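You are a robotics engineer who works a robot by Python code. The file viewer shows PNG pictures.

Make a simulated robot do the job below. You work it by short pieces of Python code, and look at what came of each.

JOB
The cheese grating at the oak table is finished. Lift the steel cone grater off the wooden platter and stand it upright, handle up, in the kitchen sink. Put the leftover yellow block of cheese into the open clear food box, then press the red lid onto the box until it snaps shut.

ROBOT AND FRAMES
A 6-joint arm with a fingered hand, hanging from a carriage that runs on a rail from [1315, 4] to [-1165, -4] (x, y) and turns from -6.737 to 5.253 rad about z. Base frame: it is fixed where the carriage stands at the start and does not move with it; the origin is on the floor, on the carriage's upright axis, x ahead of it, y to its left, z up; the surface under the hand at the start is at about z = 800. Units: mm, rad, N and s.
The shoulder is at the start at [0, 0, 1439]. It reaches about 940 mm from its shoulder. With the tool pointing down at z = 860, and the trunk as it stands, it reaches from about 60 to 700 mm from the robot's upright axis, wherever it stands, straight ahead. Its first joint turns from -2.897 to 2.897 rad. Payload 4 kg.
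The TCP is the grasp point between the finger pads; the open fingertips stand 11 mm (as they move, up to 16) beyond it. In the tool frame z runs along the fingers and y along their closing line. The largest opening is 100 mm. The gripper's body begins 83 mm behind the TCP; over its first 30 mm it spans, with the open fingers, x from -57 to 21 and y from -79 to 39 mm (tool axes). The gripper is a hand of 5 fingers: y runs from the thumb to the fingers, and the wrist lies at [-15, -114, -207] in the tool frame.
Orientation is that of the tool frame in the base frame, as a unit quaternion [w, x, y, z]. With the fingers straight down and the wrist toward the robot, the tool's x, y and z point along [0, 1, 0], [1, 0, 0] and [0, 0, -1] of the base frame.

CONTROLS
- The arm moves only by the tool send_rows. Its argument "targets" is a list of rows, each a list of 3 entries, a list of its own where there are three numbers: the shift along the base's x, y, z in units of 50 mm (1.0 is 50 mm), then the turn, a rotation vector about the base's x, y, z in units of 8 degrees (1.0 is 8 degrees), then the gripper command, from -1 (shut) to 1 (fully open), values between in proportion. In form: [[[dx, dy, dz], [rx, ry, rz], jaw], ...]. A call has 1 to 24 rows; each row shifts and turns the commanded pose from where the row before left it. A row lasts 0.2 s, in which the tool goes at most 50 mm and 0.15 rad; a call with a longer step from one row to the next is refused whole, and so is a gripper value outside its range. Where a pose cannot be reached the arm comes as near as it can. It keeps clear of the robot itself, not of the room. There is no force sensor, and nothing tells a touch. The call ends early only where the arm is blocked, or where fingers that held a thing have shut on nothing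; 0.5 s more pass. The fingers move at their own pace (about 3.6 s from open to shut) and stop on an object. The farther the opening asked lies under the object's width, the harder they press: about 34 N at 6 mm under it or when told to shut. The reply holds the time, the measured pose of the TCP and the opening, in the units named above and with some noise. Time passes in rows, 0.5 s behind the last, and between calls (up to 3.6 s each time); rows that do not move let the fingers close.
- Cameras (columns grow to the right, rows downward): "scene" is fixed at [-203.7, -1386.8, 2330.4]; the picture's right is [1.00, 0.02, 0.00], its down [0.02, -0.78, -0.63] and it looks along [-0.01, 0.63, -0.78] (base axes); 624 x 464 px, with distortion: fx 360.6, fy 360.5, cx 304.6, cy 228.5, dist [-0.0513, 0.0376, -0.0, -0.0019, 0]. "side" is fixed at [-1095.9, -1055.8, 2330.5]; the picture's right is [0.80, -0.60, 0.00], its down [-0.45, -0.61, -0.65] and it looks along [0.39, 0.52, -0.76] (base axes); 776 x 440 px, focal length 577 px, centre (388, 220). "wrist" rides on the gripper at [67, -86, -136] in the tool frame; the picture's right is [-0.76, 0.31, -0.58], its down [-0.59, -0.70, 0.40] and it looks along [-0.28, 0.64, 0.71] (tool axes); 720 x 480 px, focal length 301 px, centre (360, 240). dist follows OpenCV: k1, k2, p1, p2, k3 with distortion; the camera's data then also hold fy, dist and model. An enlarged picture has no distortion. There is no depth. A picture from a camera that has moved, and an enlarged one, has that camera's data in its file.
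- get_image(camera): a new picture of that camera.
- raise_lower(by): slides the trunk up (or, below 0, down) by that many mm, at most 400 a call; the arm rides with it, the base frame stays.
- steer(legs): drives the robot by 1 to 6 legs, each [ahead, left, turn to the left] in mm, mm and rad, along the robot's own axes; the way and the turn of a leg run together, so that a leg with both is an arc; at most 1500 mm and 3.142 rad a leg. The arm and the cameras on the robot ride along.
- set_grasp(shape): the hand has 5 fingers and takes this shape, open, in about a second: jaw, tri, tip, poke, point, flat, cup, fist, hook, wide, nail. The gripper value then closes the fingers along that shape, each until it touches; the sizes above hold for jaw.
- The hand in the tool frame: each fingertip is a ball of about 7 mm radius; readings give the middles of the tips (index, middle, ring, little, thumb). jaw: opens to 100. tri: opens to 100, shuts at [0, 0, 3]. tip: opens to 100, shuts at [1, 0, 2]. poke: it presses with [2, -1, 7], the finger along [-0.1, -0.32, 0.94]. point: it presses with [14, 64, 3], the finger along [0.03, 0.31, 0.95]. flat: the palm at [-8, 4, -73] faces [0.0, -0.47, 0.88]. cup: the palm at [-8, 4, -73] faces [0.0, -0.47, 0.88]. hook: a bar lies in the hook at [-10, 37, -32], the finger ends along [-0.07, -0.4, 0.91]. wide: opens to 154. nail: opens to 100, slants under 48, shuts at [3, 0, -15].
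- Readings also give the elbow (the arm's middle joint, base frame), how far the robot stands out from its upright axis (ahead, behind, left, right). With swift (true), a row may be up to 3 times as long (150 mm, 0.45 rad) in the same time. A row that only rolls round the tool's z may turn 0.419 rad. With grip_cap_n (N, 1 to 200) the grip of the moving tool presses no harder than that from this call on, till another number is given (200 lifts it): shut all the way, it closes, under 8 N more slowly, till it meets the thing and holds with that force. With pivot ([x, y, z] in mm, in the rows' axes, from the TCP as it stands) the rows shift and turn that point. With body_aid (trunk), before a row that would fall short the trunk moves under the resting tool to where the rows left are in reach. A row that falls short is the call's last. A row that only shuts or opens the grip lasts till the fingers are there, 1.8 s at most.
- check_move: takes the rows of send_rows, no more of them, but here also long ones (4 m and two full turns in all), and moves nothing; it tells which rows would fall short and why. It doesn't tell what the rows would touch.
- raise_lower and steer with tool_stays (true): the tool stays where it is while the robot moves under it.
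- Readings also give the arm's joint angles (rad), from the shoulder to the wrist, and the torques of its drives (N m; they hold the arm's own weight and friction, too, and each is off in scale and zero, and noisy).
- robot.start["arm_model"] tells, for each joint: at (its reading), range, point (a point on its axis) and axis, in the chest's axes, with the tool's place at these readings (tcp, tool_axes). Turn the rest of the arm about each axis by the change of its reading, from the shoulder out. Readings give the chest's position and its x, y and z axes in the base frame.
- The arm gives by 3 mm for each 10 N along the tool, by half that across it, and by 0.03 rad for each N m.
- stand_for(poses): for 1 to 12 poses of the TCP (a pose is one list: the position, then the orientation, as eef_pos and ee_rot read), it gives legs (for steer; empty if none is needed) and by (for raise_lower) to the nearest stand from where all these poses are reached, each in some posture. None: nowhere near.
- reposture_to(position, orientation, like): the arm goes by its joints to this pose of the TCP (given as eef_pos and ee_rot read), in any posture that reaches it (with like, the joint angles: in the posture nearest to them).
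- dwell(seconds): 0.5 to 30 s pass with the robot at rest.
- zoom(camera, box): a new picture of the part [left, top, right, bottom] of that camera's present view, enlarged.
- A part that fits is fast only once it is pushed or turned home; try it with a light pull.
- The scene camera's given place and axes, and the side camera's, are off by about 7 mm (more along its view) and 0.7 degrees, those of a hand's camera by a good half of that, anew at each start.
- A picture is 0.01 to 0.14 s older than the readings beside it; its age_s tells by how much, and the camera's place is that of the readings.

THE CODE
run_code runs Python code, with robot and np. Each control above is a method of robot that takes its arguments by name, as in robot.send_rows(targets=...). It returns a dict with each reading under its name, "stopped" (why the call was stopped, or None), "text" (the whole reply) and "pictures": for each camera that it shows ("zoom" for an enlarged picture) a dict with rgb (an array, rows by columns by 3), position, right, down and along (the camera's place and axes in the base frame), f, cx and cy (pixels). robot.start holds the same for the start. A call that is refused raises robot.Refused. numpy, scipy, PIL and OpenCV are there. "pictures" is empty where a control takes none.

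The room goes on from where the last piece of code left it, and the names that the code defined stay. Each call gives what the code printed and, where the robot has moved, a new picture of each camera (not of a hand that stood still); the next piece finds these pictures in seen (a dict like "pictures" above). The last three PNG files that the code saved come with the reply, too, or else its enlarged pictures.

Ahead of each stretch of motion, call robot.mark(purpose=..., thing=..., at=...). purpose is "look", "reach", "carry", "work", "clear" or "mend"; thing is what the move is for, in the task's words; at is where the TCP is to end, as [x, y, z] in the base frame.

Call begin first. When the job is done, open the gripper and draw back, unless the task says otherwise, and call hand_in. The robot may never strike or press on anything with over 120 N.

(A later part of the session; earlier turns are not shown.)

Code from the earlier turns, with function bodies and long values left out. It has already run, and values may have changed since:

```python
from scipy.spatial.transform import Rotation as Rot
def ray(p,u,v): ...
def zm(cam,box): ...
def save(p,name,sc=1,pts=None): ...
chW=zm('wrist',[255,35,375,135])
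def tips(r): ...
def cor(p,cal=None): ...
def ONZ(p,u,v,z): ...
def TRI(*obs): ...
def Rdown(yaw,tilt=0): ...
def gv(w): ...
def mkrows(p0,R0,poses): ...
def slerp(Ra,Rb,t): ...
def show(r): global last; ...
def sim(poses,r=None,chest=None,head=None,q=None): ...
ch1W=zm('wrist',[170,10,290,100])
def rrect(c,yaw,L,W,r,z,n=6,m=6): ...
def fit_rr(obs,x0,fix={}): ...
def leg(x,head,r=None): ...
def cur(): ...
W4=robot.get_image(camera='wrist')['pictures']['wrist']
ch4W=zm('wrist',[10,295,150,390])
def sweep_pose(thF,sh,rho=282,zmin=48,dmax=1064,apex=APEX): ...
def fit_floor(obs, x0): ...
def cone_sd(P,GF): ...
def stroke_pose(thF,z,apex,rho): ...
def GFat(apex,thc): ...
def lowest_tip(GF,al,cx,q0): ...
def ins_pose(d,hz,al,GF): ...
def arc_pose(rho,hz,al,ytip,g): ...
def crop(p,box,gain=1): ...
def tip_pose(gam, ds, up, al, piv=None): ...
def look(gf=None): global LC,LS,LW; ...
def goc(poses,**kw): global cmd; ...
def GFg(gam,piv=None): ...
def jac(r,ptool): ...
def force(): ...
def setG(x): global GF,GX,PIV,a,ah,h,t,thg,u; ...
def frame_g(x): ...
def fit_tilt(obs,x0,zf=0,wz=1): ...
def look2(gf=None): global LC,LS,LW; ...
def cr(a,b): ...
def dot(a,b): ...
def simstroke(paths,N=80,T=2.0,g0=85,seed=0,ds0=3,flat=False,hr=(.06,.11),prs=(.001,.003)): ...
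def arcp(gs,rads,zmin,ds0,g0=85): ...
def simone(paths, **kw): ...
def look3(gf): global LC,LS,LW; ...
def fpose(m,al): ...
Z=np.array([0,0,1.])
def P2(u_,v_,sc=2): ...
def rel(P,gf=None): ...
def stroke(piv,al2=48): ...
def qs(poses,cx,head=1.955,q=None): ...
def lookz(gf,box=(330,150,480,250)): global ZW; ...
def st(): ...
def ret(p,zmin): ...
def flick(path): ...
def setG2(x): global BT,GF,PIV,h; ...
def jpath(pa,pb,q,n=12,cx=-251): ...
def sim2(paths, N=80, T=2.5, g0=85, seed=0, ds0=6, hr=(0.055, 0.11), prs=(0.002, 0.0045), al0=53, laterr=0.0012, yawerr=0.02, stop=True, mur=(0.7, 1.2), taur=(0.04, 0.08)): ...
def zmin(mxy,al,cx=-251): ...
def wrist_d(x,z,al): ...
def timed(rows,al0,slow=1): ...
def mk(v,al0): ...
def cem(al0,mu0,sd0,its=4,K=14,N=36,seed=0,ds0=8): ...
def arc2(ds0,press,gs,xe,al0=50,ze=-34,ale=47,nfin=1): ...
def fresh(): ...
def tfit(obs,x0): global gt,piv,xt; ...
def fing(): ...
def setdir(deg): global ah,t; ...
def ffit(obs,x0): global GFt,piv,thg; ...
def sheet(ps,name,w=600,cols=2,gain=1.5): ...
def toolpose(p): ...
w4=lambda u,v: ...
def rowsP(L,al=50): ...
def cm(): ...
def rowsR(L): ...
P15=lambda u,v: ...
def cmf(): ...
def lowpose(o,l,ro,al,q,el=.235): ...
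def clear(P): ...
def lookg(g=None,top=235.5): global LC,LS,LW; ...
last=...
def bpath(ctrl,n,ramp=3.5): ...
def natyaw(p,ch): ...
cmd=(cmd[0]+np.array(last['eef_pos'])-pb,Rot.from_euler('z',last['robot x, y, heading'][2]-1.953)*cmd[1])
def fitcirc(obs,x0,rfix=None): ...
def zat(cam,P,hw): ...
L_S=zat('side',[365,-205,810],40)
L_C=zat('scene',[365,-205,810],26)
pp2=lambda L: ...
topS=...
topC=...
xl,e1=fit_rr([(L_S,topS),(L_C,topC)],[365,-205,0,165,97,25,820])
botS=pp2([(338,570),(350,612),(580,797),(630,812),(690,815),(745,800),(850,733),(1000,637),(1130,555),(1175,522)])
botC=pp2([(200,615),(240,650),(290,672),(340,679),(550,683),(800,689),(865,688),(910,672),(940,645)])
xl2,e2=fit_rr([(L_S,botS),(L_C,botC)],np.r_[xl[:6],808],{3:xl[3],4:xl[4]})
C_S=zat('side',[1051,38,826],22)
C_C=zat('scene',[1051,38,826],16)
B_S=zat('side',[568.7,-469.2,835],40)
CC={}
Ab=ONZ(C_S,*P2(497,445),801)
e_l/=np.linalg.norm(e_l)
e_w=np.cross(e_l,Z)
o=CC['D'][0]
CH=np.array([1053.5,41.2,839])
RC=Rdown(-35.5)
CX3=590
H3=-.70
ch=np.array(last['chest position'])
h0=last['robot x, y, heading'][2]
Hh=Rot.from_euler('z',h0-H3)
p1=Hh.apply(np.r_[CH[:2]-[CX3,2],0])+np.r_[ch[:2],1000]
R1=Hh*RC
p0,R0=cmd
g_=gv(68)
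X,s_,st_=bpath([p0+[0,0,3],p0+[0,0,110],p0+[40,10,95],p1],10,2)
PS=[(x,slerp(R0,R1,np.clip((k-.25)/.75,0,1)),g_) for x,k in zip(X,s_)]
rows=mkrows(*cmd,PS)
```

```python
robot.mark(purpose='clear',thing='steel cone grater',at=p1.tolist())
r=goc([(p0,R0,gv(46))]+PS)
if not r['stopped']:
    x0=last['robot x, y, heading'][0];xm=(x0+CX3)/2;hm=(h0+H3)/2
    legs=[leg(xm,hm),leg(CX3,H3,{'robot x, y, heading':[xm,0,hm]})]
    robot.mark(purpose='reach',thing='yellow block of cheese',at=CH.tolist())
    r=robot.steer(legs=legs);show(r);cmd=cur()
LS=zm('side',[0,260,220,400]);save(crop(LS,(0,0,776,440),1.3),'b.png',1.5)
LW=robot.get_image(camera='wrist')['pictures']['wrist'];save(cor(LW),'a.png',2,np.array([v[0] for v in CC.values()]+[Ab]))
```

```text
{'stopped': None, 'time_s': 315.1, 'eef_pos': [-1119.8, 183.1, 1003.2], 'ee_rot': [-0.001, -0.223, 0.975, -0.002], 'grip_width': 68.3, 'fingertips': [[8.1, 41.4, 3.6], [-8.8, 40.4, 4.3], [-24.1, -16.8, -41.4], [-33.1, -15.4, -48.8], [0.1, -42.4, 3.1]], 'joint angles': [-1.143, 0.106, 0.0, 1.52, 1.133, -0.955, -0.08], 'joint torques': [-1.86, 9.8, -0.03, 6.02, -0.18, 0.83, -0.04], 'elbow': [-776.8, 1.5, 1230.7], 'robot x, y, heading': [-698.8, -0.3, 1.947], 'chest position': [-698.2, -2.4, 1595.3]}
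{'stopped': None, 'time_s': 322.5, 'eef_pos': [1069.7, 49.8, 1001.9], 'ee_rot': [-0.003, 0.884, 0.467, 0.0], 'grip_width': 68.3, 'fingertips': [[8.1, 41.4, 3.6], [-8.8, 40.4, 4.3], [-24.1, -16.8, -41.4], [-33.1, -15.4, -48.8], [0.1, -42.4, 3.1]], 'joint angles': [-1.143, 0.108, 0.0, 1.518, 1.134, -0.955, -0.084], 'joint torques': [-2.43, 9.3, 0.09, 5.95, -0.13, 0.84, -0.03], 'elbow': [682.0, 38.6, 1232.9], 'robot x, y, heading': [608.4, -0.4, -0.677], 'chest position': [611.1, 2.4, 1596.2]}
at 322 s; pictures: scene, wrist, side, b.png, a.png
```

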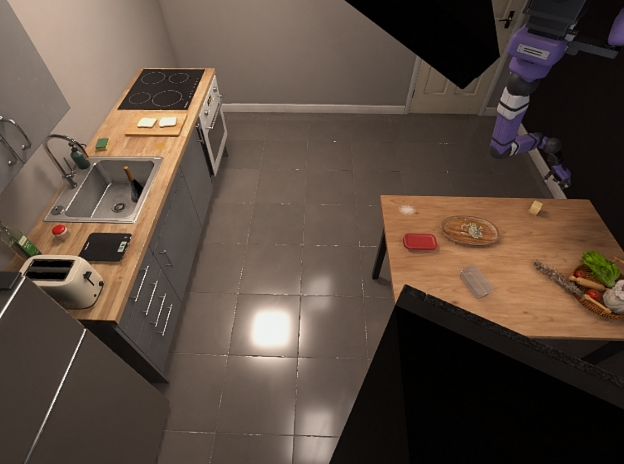

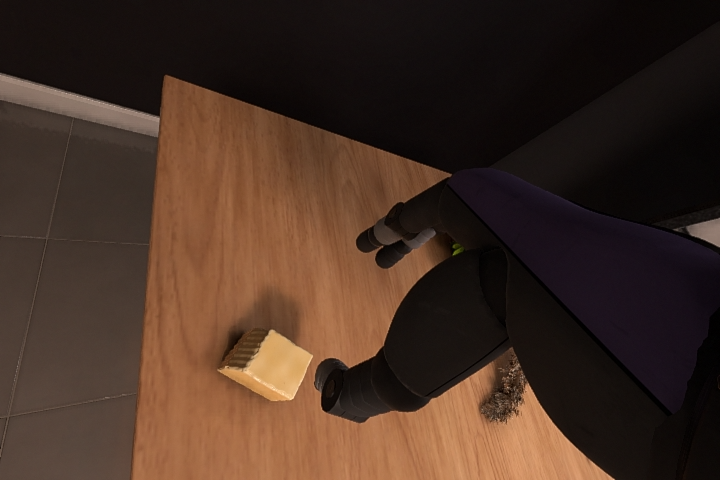

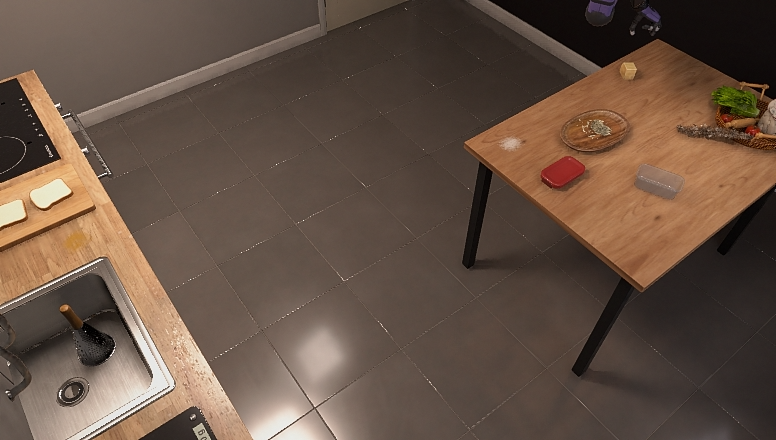

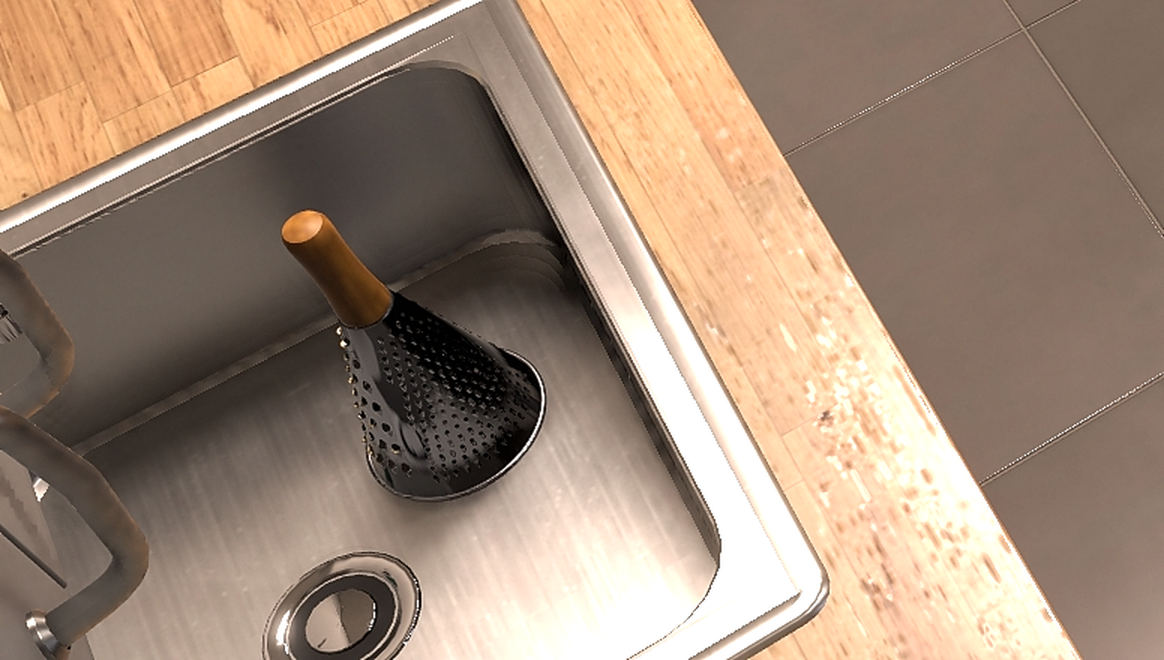

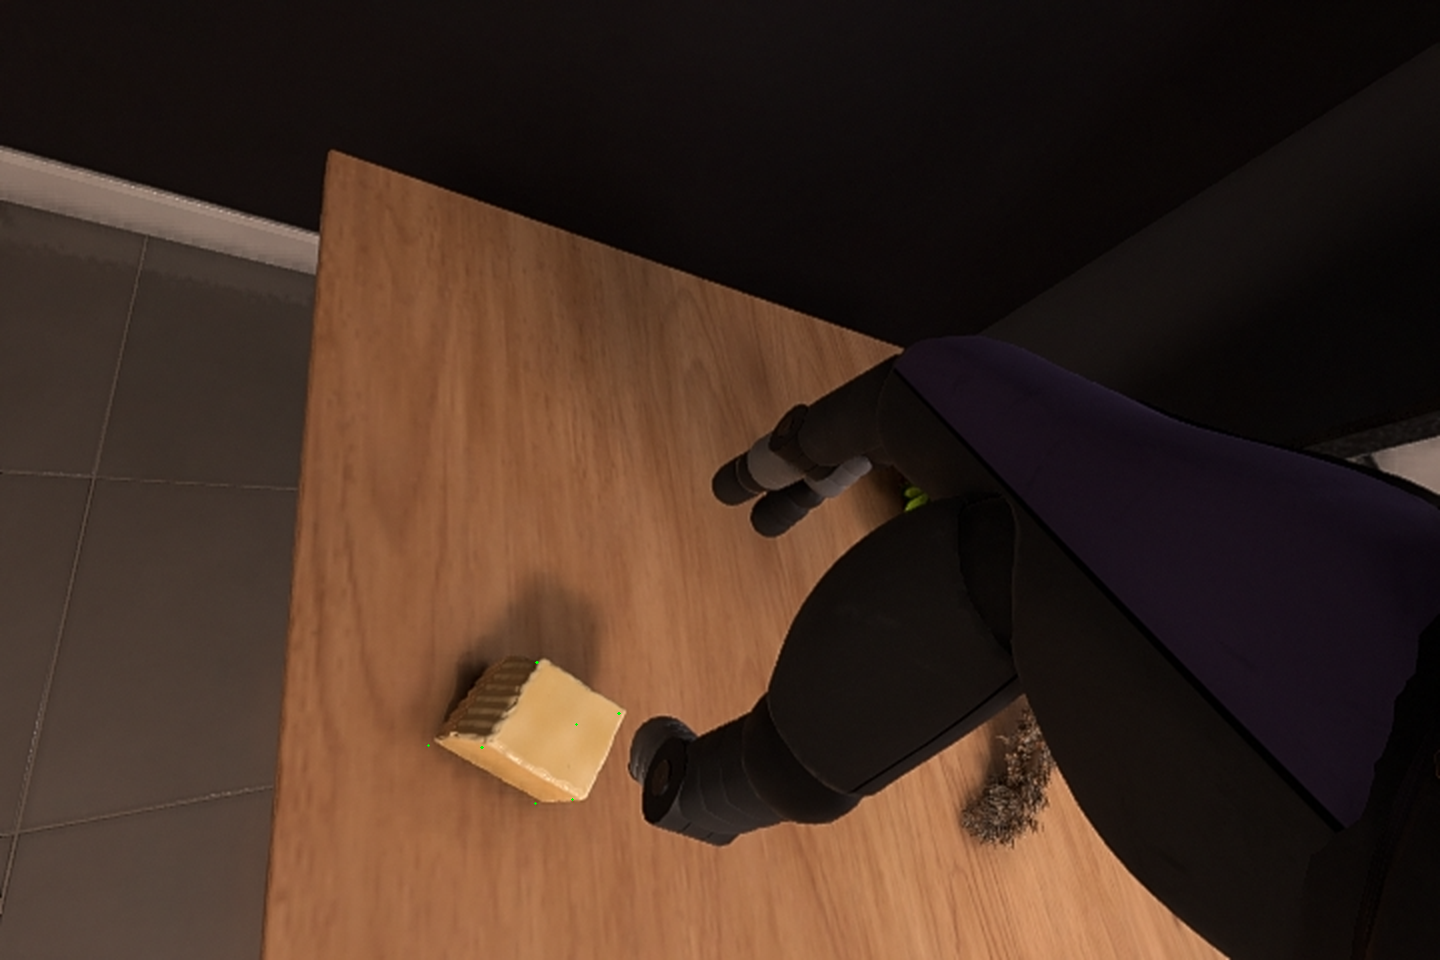

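```python
off=np.mean([ONZ(LW,*P2(*q),CC[k][0][2])-CC[k][0] for k,q in [('A',(491,742)),('B',(544,660)),('C',(625,711)),('D',(584,797))]],0);print(off)
tg=CH+.8*off
X,s_,st_=bpath([cmd[0],tg+[0,0,110],tg+[0,0,60],tg],6,2.2)
PS=[(x,slerp(cmd[1],RC,min(1,2*k)),gv(60)) for x,k in zip(X,s_)]
robot.mark(purpose='reach',thing='yellow block of cheese',at=tg.tolist())
r=goc(PS+[(tg,RC,-1),(tg,RC,-1)],grip_cap_n=11)
LW=zm('wrist',[240,200,480,360]);save(cor(crop(LW,(0,0,720,480),1.3)),'a.png',2,tips(last))
LS=zat('side',[1051,38,846],34);save(cor(crop(LS,(0,0,776,440),1.3)),'b.png',2,tips(last))
```

```text
[ 0.718 -4.007  0.   ]
{'stopped': None, 'time_s': 326.3, 'eef_pos': [1052.2, 37.3, 840.4], 'ee_rot': [0.0, 0.89, 0.456, 0.0], 'grip_width': 36.3, 'fingertips': [[8.2, 20.4, 3.7], [-8.9, 22.4, 4.2], [-23.3, -19.3, -48.7], [-31.7, -16.9, -59.2], [0.2, -32.8, 2.9]], 'joint angles': [-1.072, 0.162, 0.0, 0.88, 0.648, -0.559, 0.531], 'joint torques': [-2.14, 9.62, -0.31, 4.5, 0.52, 0.56, 0.05], 'elbow': [701.5, 38.3, 1237.0], 'robot x, y, heading': [608.7, -0.4, -0.677], 'chest position': [611.4, 2.4, 1596.2]}
at 326 s; pictures: scene, wrist, side, a.png, b.png
```

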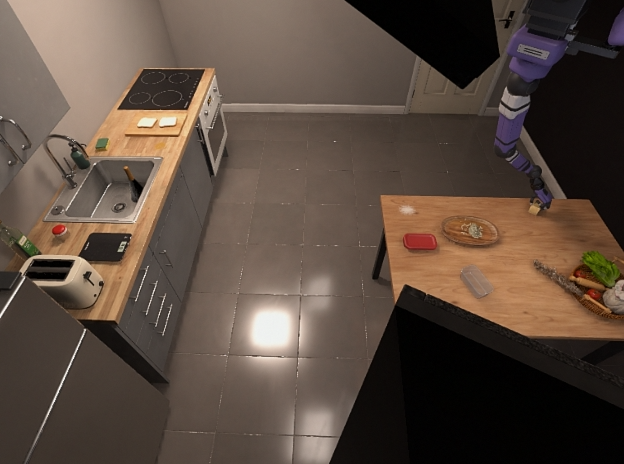

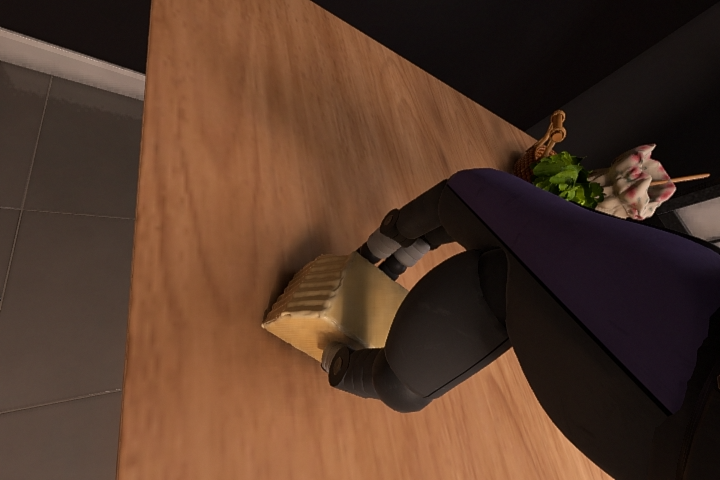

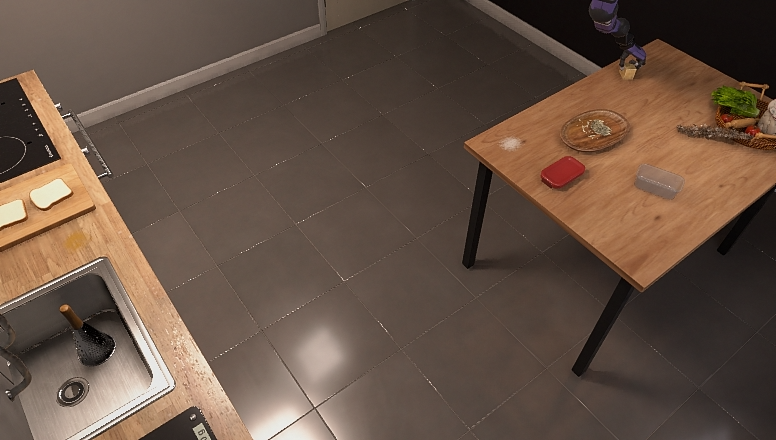

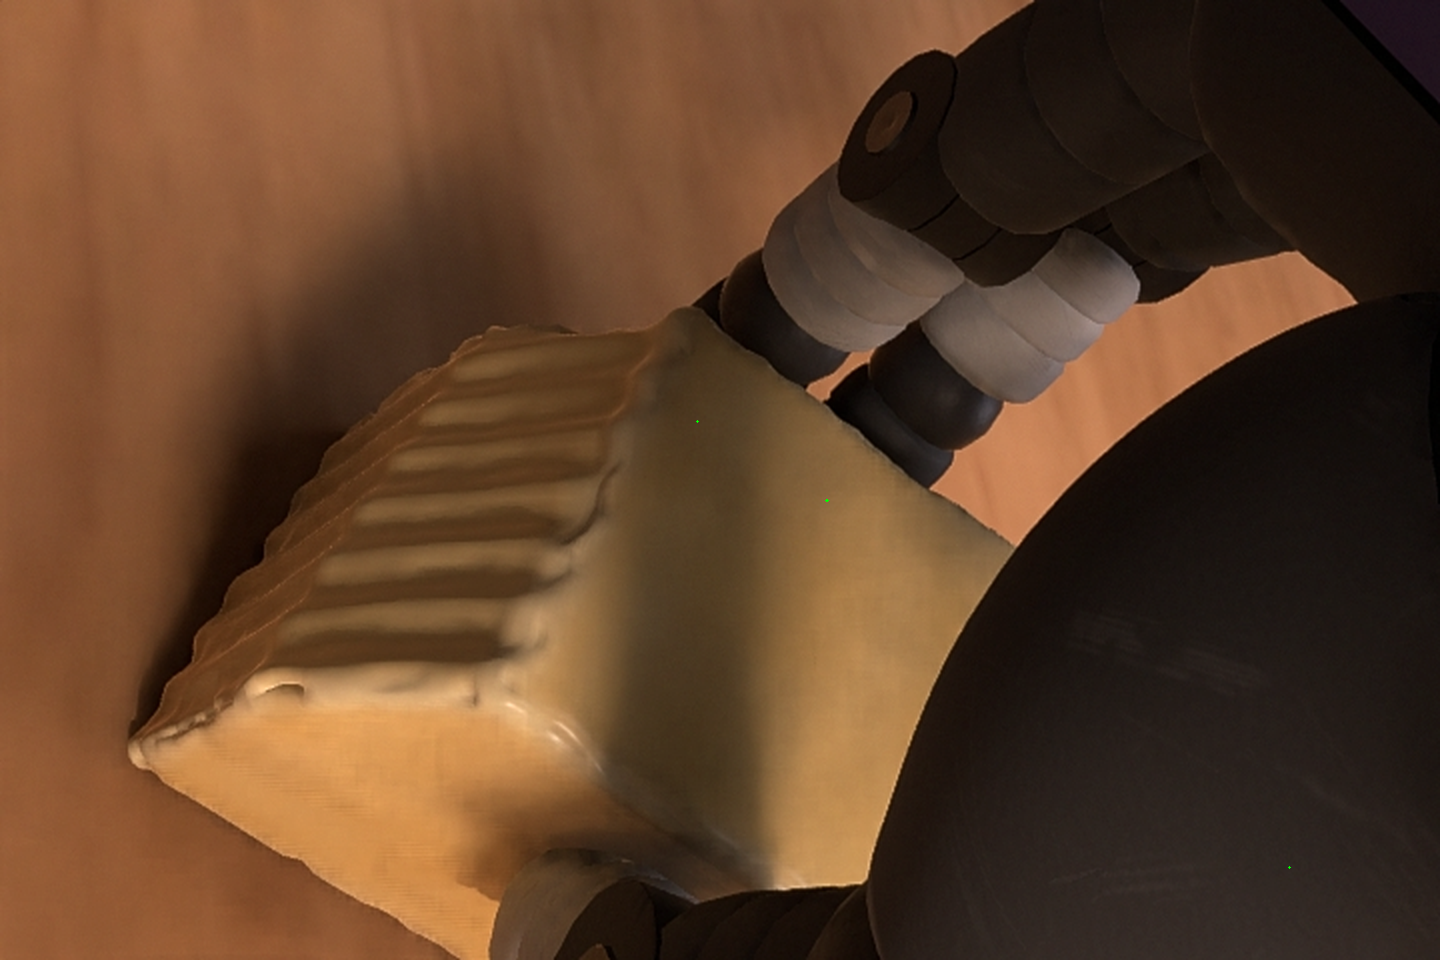

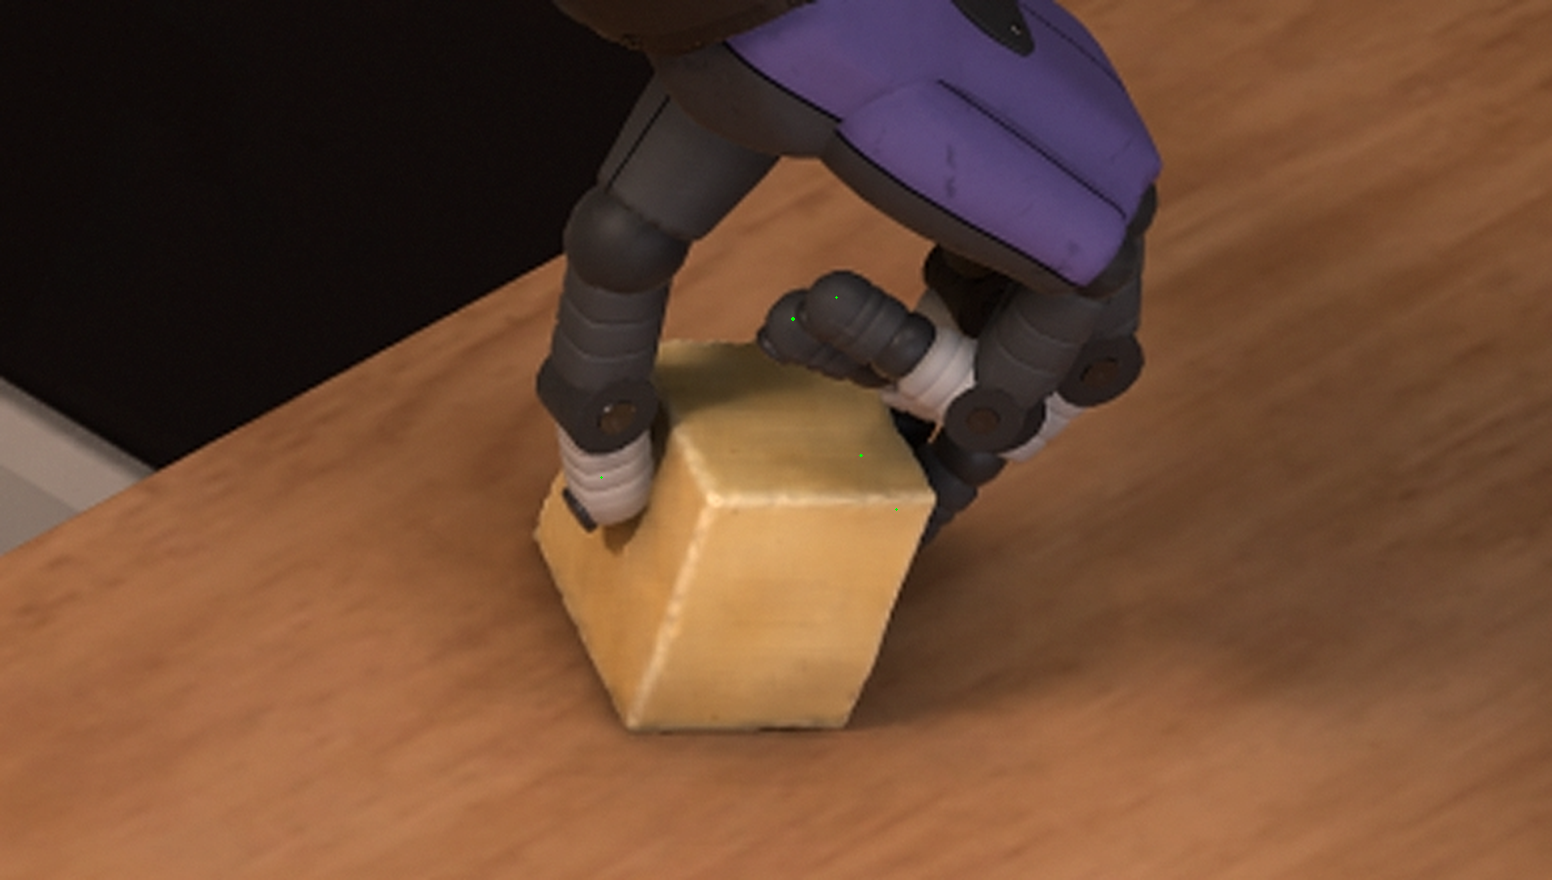

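```python
BC=np.array([568.7,-469.2,0]);RB=Rdown(-67.5);p0,R0=cmd;p1=BC+[0,0,912]
X,s_,st_=bpath([p0,p0+[0,0,130],p0+[-120,-150,130],p1+[90,70,55],p1+[10,8,45],p1],20,3.2)
PS=[(x,slerp(R0,RB,np.clip((k-.08)/.85,0,1)),-1) for x,k in zip(X,s_)]
rows=mkrows(*cmd,PS);ck=robot.check_move(targets=rows);print(st_,ck['text'][:60]);sim(PS[::2])
```

```text
43.232238497819814 every row is in reach
fingertips at the last pose, as now be
[1054.   37.  852.] [-1.07  0.14  0.    0.96  0.67 -0.6   0.49] 0.0 [ 693.   36. 1234.] [ 952.   91. 1059.]
[1031.   10.  907.] [-1.04 -0.01  0.    1.34  0.79 -0.77  0.29] 0.0 [ 642.   14. 1225.] [ 930.   66. 1114.]
[978. -50. 939.] [-0.93 -0.18  0.    1.61  0.83 -0.84  0.17] 0.0 [ 582.   -5. 1224.] [ 882.   13. 1145.]
[ 921. -114.  952.] [-0.7  -0.33  0.    1.78  0.71 -0.84  0.13] 0.0 [ 526.    1. 1233.] [ 829.  -44. 1159.]
[ 862. -177.  958.] [-0.27 -0.43  0.    1.88  0.39 -0.81  0.08] 0.0 [ 499.   50. 1244.] [ 776. -100. 1165.]
[ 803. -240.  961.] [ 0.3  -0.45  0.    1.89 -0.04 -0.8  -0.01] 0.0 [ 541.  107. 1245.] [ 723. -157. 1168.]
[ 743. -302.  960.] [ 0.77 -0.36  0.    1.83 -0.39 -0.84 -0.06] 0.0 [ 599.   97. 1235.] [ 669. -214. 1167.]
[ 682. -363.  956.] [ 1.04 -0.21  0.    1.71 -0.58 -0.86 -0.07] 0.0 [ 617.   44. 1226.] [ 615. -270. 1163.]
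[ 620. -423.  947.] [ 1.19 -0.04  0.    1.51 -0.63 -0.84 -0.1 ] 0.0 [ 605.  -17. 1224.] [ 560. -325. 1154.]
[ 574. -465.  924.] [ 1.27  0.11  0.    1.26 -0.62 -0.77 -0.2 ] 0.0 [ 583.  -70. 1231.] [ 516. -365. 1130.]
at 326 s; pictures: scene, wrist, side
```

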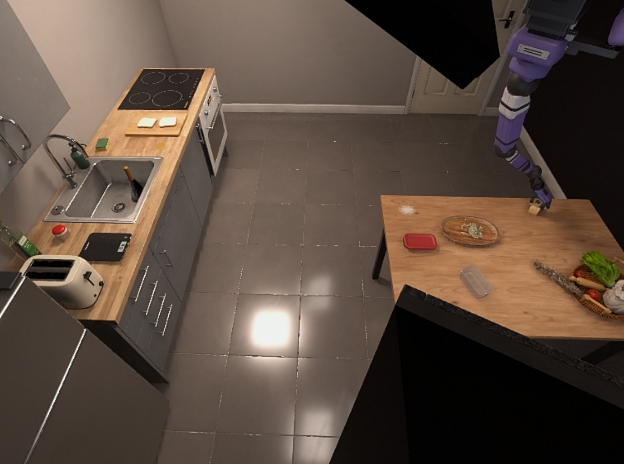

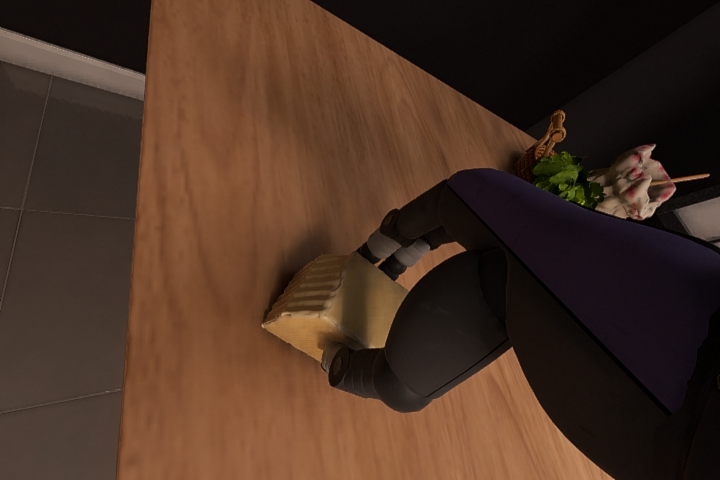

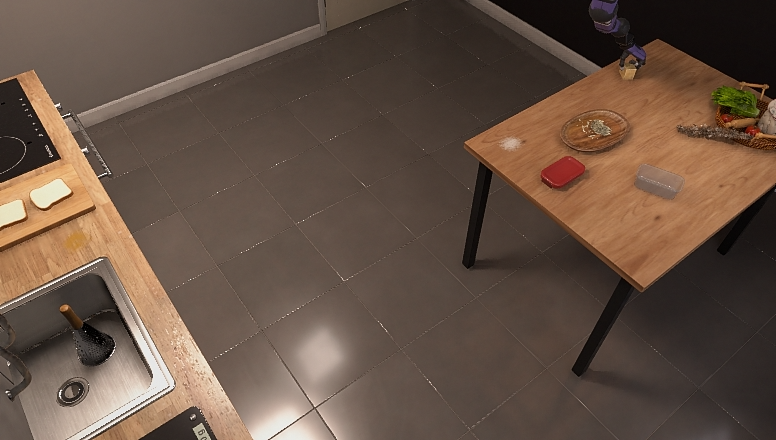

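```python
robot.mark(purpose='carry',thing='yellow block of cheese',at=(BC+[0,0,842]).tolist())
r=goc(PS)
BP=np.r_[rrect(BC,-67.5,162,91,25,859)]
LW=zm('wrist',[170,180,500,400]);save(cor(crop(LW,(0,0,720,480),1.3)),'a.png',2,BP)
LS=zat('side',BC+[0,0,868],52);save(cor(crop(LS,(0,0,776,440),1.3)),'b.png',2,BP)
LC=zat('scene',BC+[0,0,868],30);save(cor(crop(LC,(0,0,624,464),1.3)),'c.png',2,BP)
```

```text
{'stopped': None, 'time_s': 330.8, 'eef_pos': [569.2, -468.1, 912.1], 'ee_rot': [-0.001, 0.981, 0.193, 0.0], 'grip_width': 36.1, 'fingertips': [[8.2, 20.4, 3.7], [-8.9, 22.4, 4.2], [-23.3, -20.1, -54.0], [-31.9, -17.2, -61.9], [0.4, -31.8, 2.6]], 'joint angles': [1.274, 0.131, 0.0, 1.19, -0.599, -0.731, -0.23], 'joint torques': [-2.45, 10.11, -0.41, 6.9, -0.33, 0.88, -0.03], 'elbow': [582.1, -78.9, 1233.6], 'robot x, y, heading': [608.7, -0.4, -0.677], 'chest position': [611.4, 2.5, 1596.2]}
at 331 s; pictures: scene, wrist, side, a.png, b.png, c.png
```

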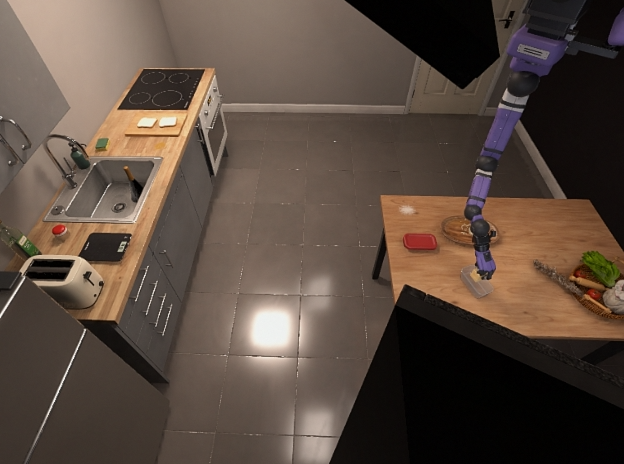

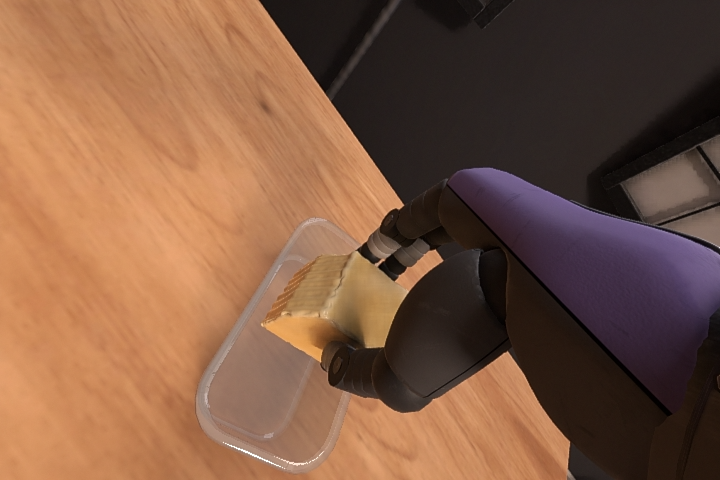

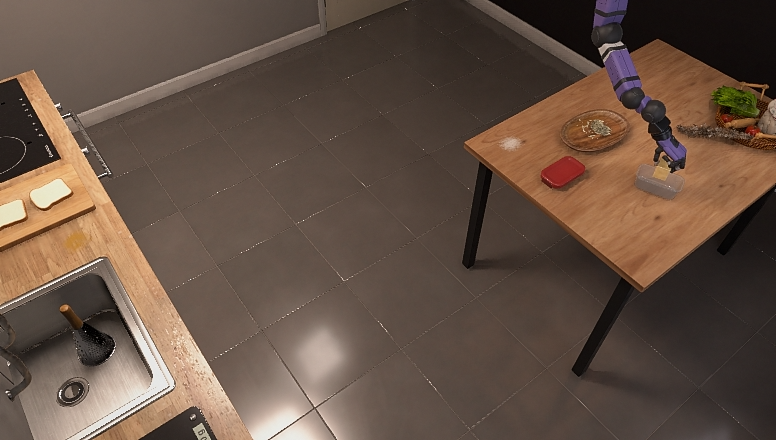

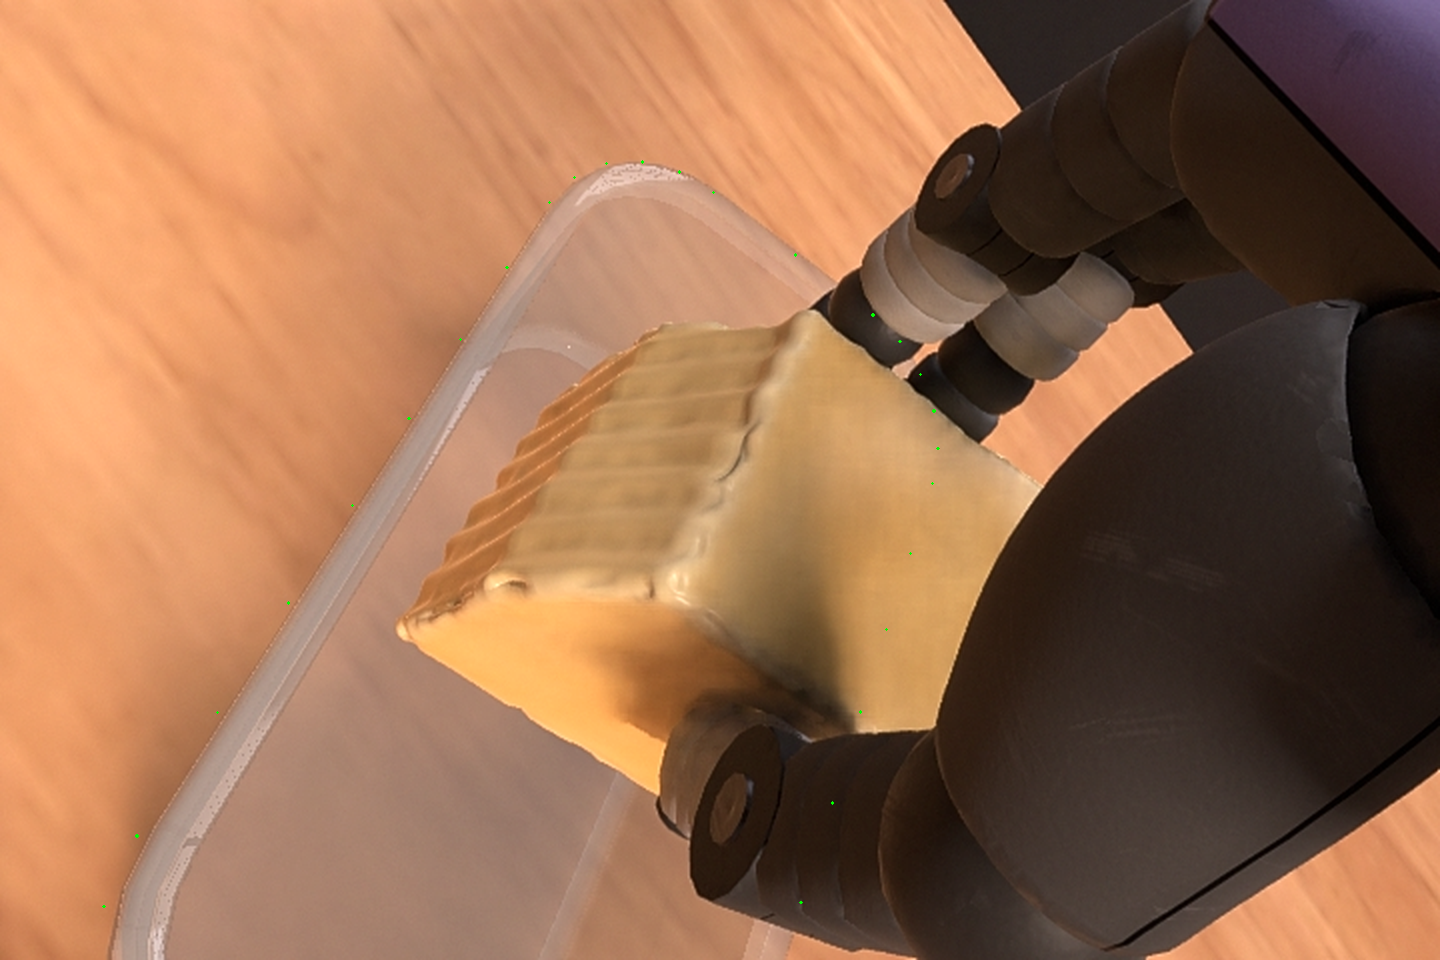

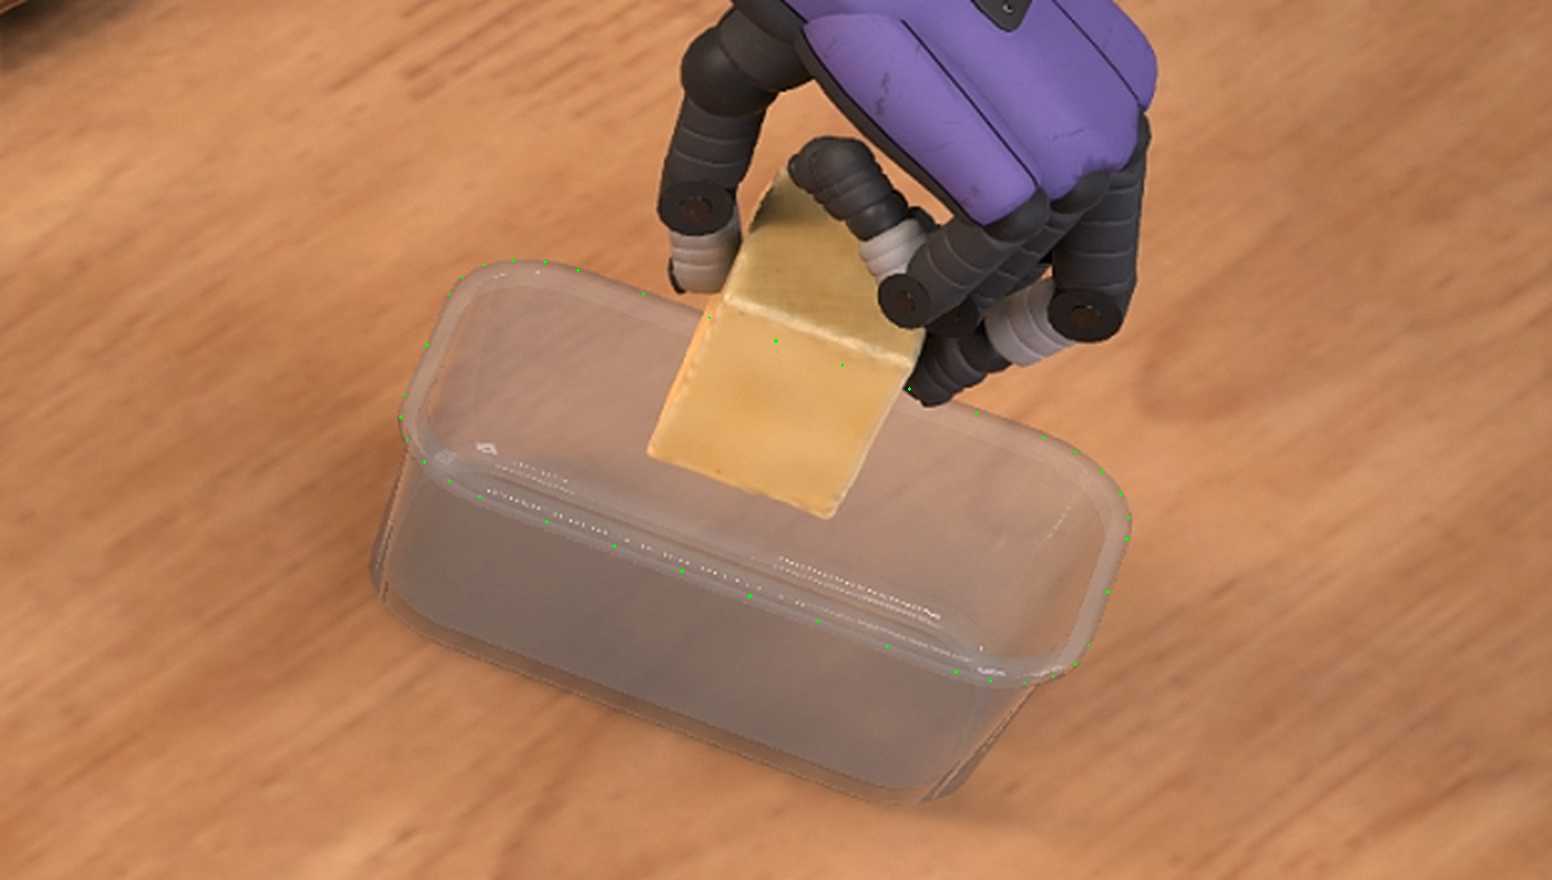

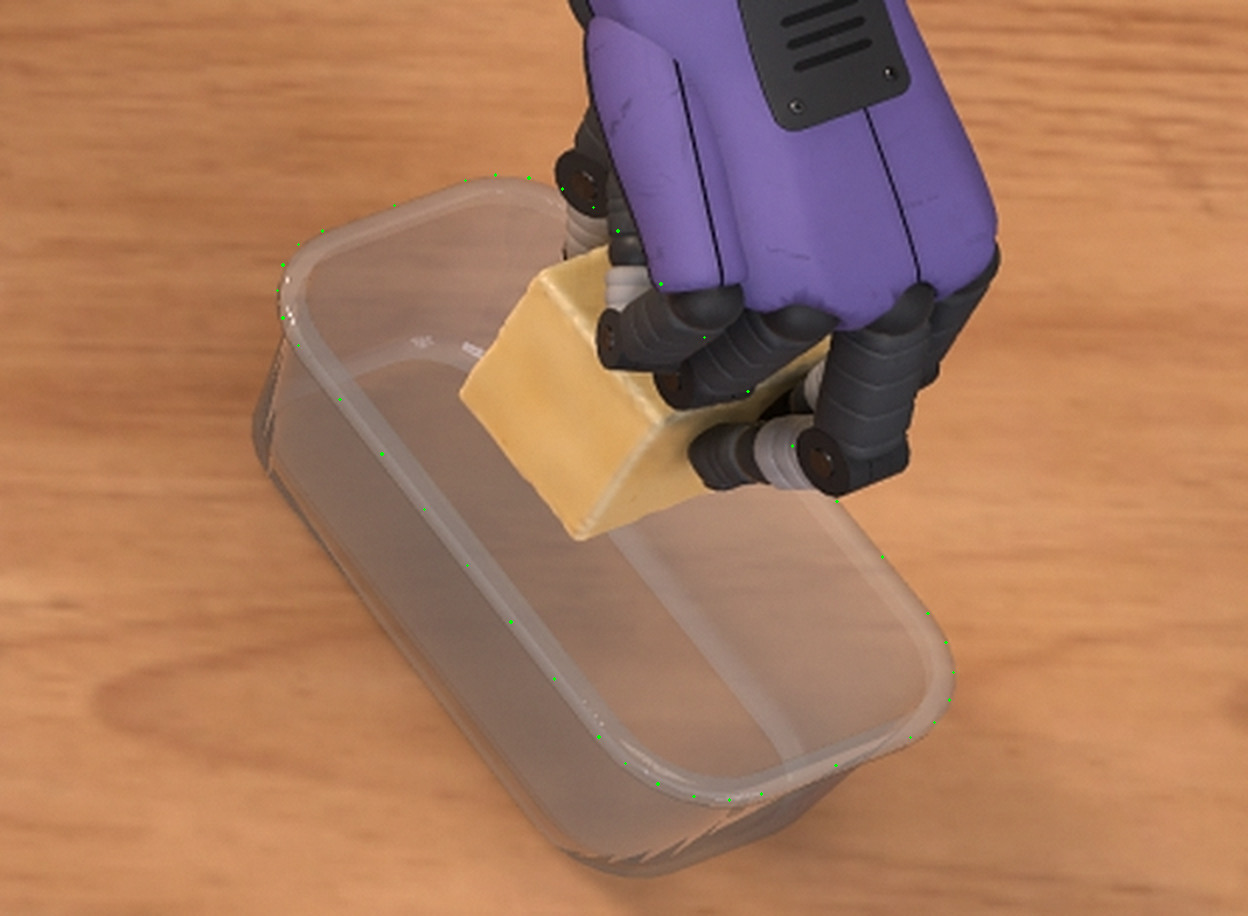

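```python
bl=np.array([np.cos(np.radians(-67.5)),np.sin(np.radians(-67.5)),0]);bw=np.cross(Z,bl)
for k,a1,a2 in [('D',(725,299),(539,276)),('C',(912,366),(668,420)),('Db',(648,453),(461,395)),('Cb',(831,517),(580,540))]:
    P,e1=TRI((LS,*P2(*a1)),(LC,*P2(*a2)));print(k,((P-BC)@bl).round(1),((P-BC)@bw).round(1),P[2].round(1),e1)
P=ONZ(LW,*P2(399,632),873.5);print((P-BC)@bl,(P-BC)@bw)
for q_ in [(226,718),(358,509),(510,270)]: P=ONZ(LW,*P2(*q_),859);print((P-BC)@bl,(P-BC)@bw)
rimS=pp2([(401,420),(415,372),(445,302),(470,272),(515,260),(575,268),(680,307),(980,413),(1070,448),(1110,477),(1131,520),(1122,565),(1095,638),(1072,668),(1025,685),(960,678),(820,625),(680,573),(480,499),(430,468)])
rimC=pp2([(279,292),(288,259),(322,233),(395,207),(465,182),(500,176),(530,179),(850,518),(925,608),(947,645),(954,680),(940,716),(905,742),(835,768),(765,798),(725,806),(670,795),(620,764),(555,686),(425,516),(340,403),(290,338)])
xbx,e1=fit_rr([(LS,rimS),(LC,rimC)],[*BC[:2],-67.5,162,91,25,859]);print(xbx,e1)
```

```text
D -25.5 -28.2 924.9 [0.6, 0.6]
C 17.0 -25.7 923.9 [0.5, 0.5]
Db -25.5 -28.2 873.8 [0.6, 0.6]
Cb 17.1 -27.7 874.4 [0.3, 0.3]
-24.65879898893231 33.42324029636628
-40.09701813423588 44.24718188847191
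-7.978785923493597 44.57969371718241
39.95442147781548 44.9292769390773
[ 568.951 -469.588  -67.697  162.619   92.327   25.938  858.466] 0.64
at 331 s; pictures: none, as the robot has not moved
```

```python
p0=cmd[0].copy();sh=-3.2*bw+4*bl
PS=[(p0+sh*k-[0,0,d],RB,-1) for k,d in [(.7,8),(1,26),(1,46),(1,60),(1,67),(1,70.5)]]
r=goc(PS)
LW=zm('wrist',[120,150,540,430]);save(cor(crop(LW,(0,0,720,480),1.3)),'a.png',2,BP)
LS=zat('side',BC+[0,0,848],45);save(cor(crop(LS,(0,0,776,440),1.3)),'b.png',2,BP)
LC=zat('scene',BC+[0,0,848],30);save(cor(crop(LC,(0,0,624,464),1.3)),'c.png',2,BP)
```

```text
{'stopped': None, 'time_s': 332.4, 'eef_pos': [565.6, -475.2, 844.9], 'ee_rot': [0.0, 0.981, 0.193, 0.0], 'grip_width': 36.1, 'fingertips': [[8.2, 20.4, 3.7], [-8.9, 22.4, 4.2], [-23.3, -20.1, -54.0], [-31.9, -17.2, -61.9], [0.4, -31.8, 2.6]], 'joint angles': [1.253, 0.274, 0.0, 0.747, -0.476, -0.468, -0.41], 'joint torques': [-2.23, 11.81, -0.03, 5.93, -0.6, 0.65, 0.04], 'elbow': [564.8, -125.2, 1249.0], 'robot x, y, heading': [608.7, -0.4, -0.677], 'chest position': [611.5, 2.5, 1596.2]}
at 332 s; pictures: scene, wrist, side, a.png, b.png, c.png
```

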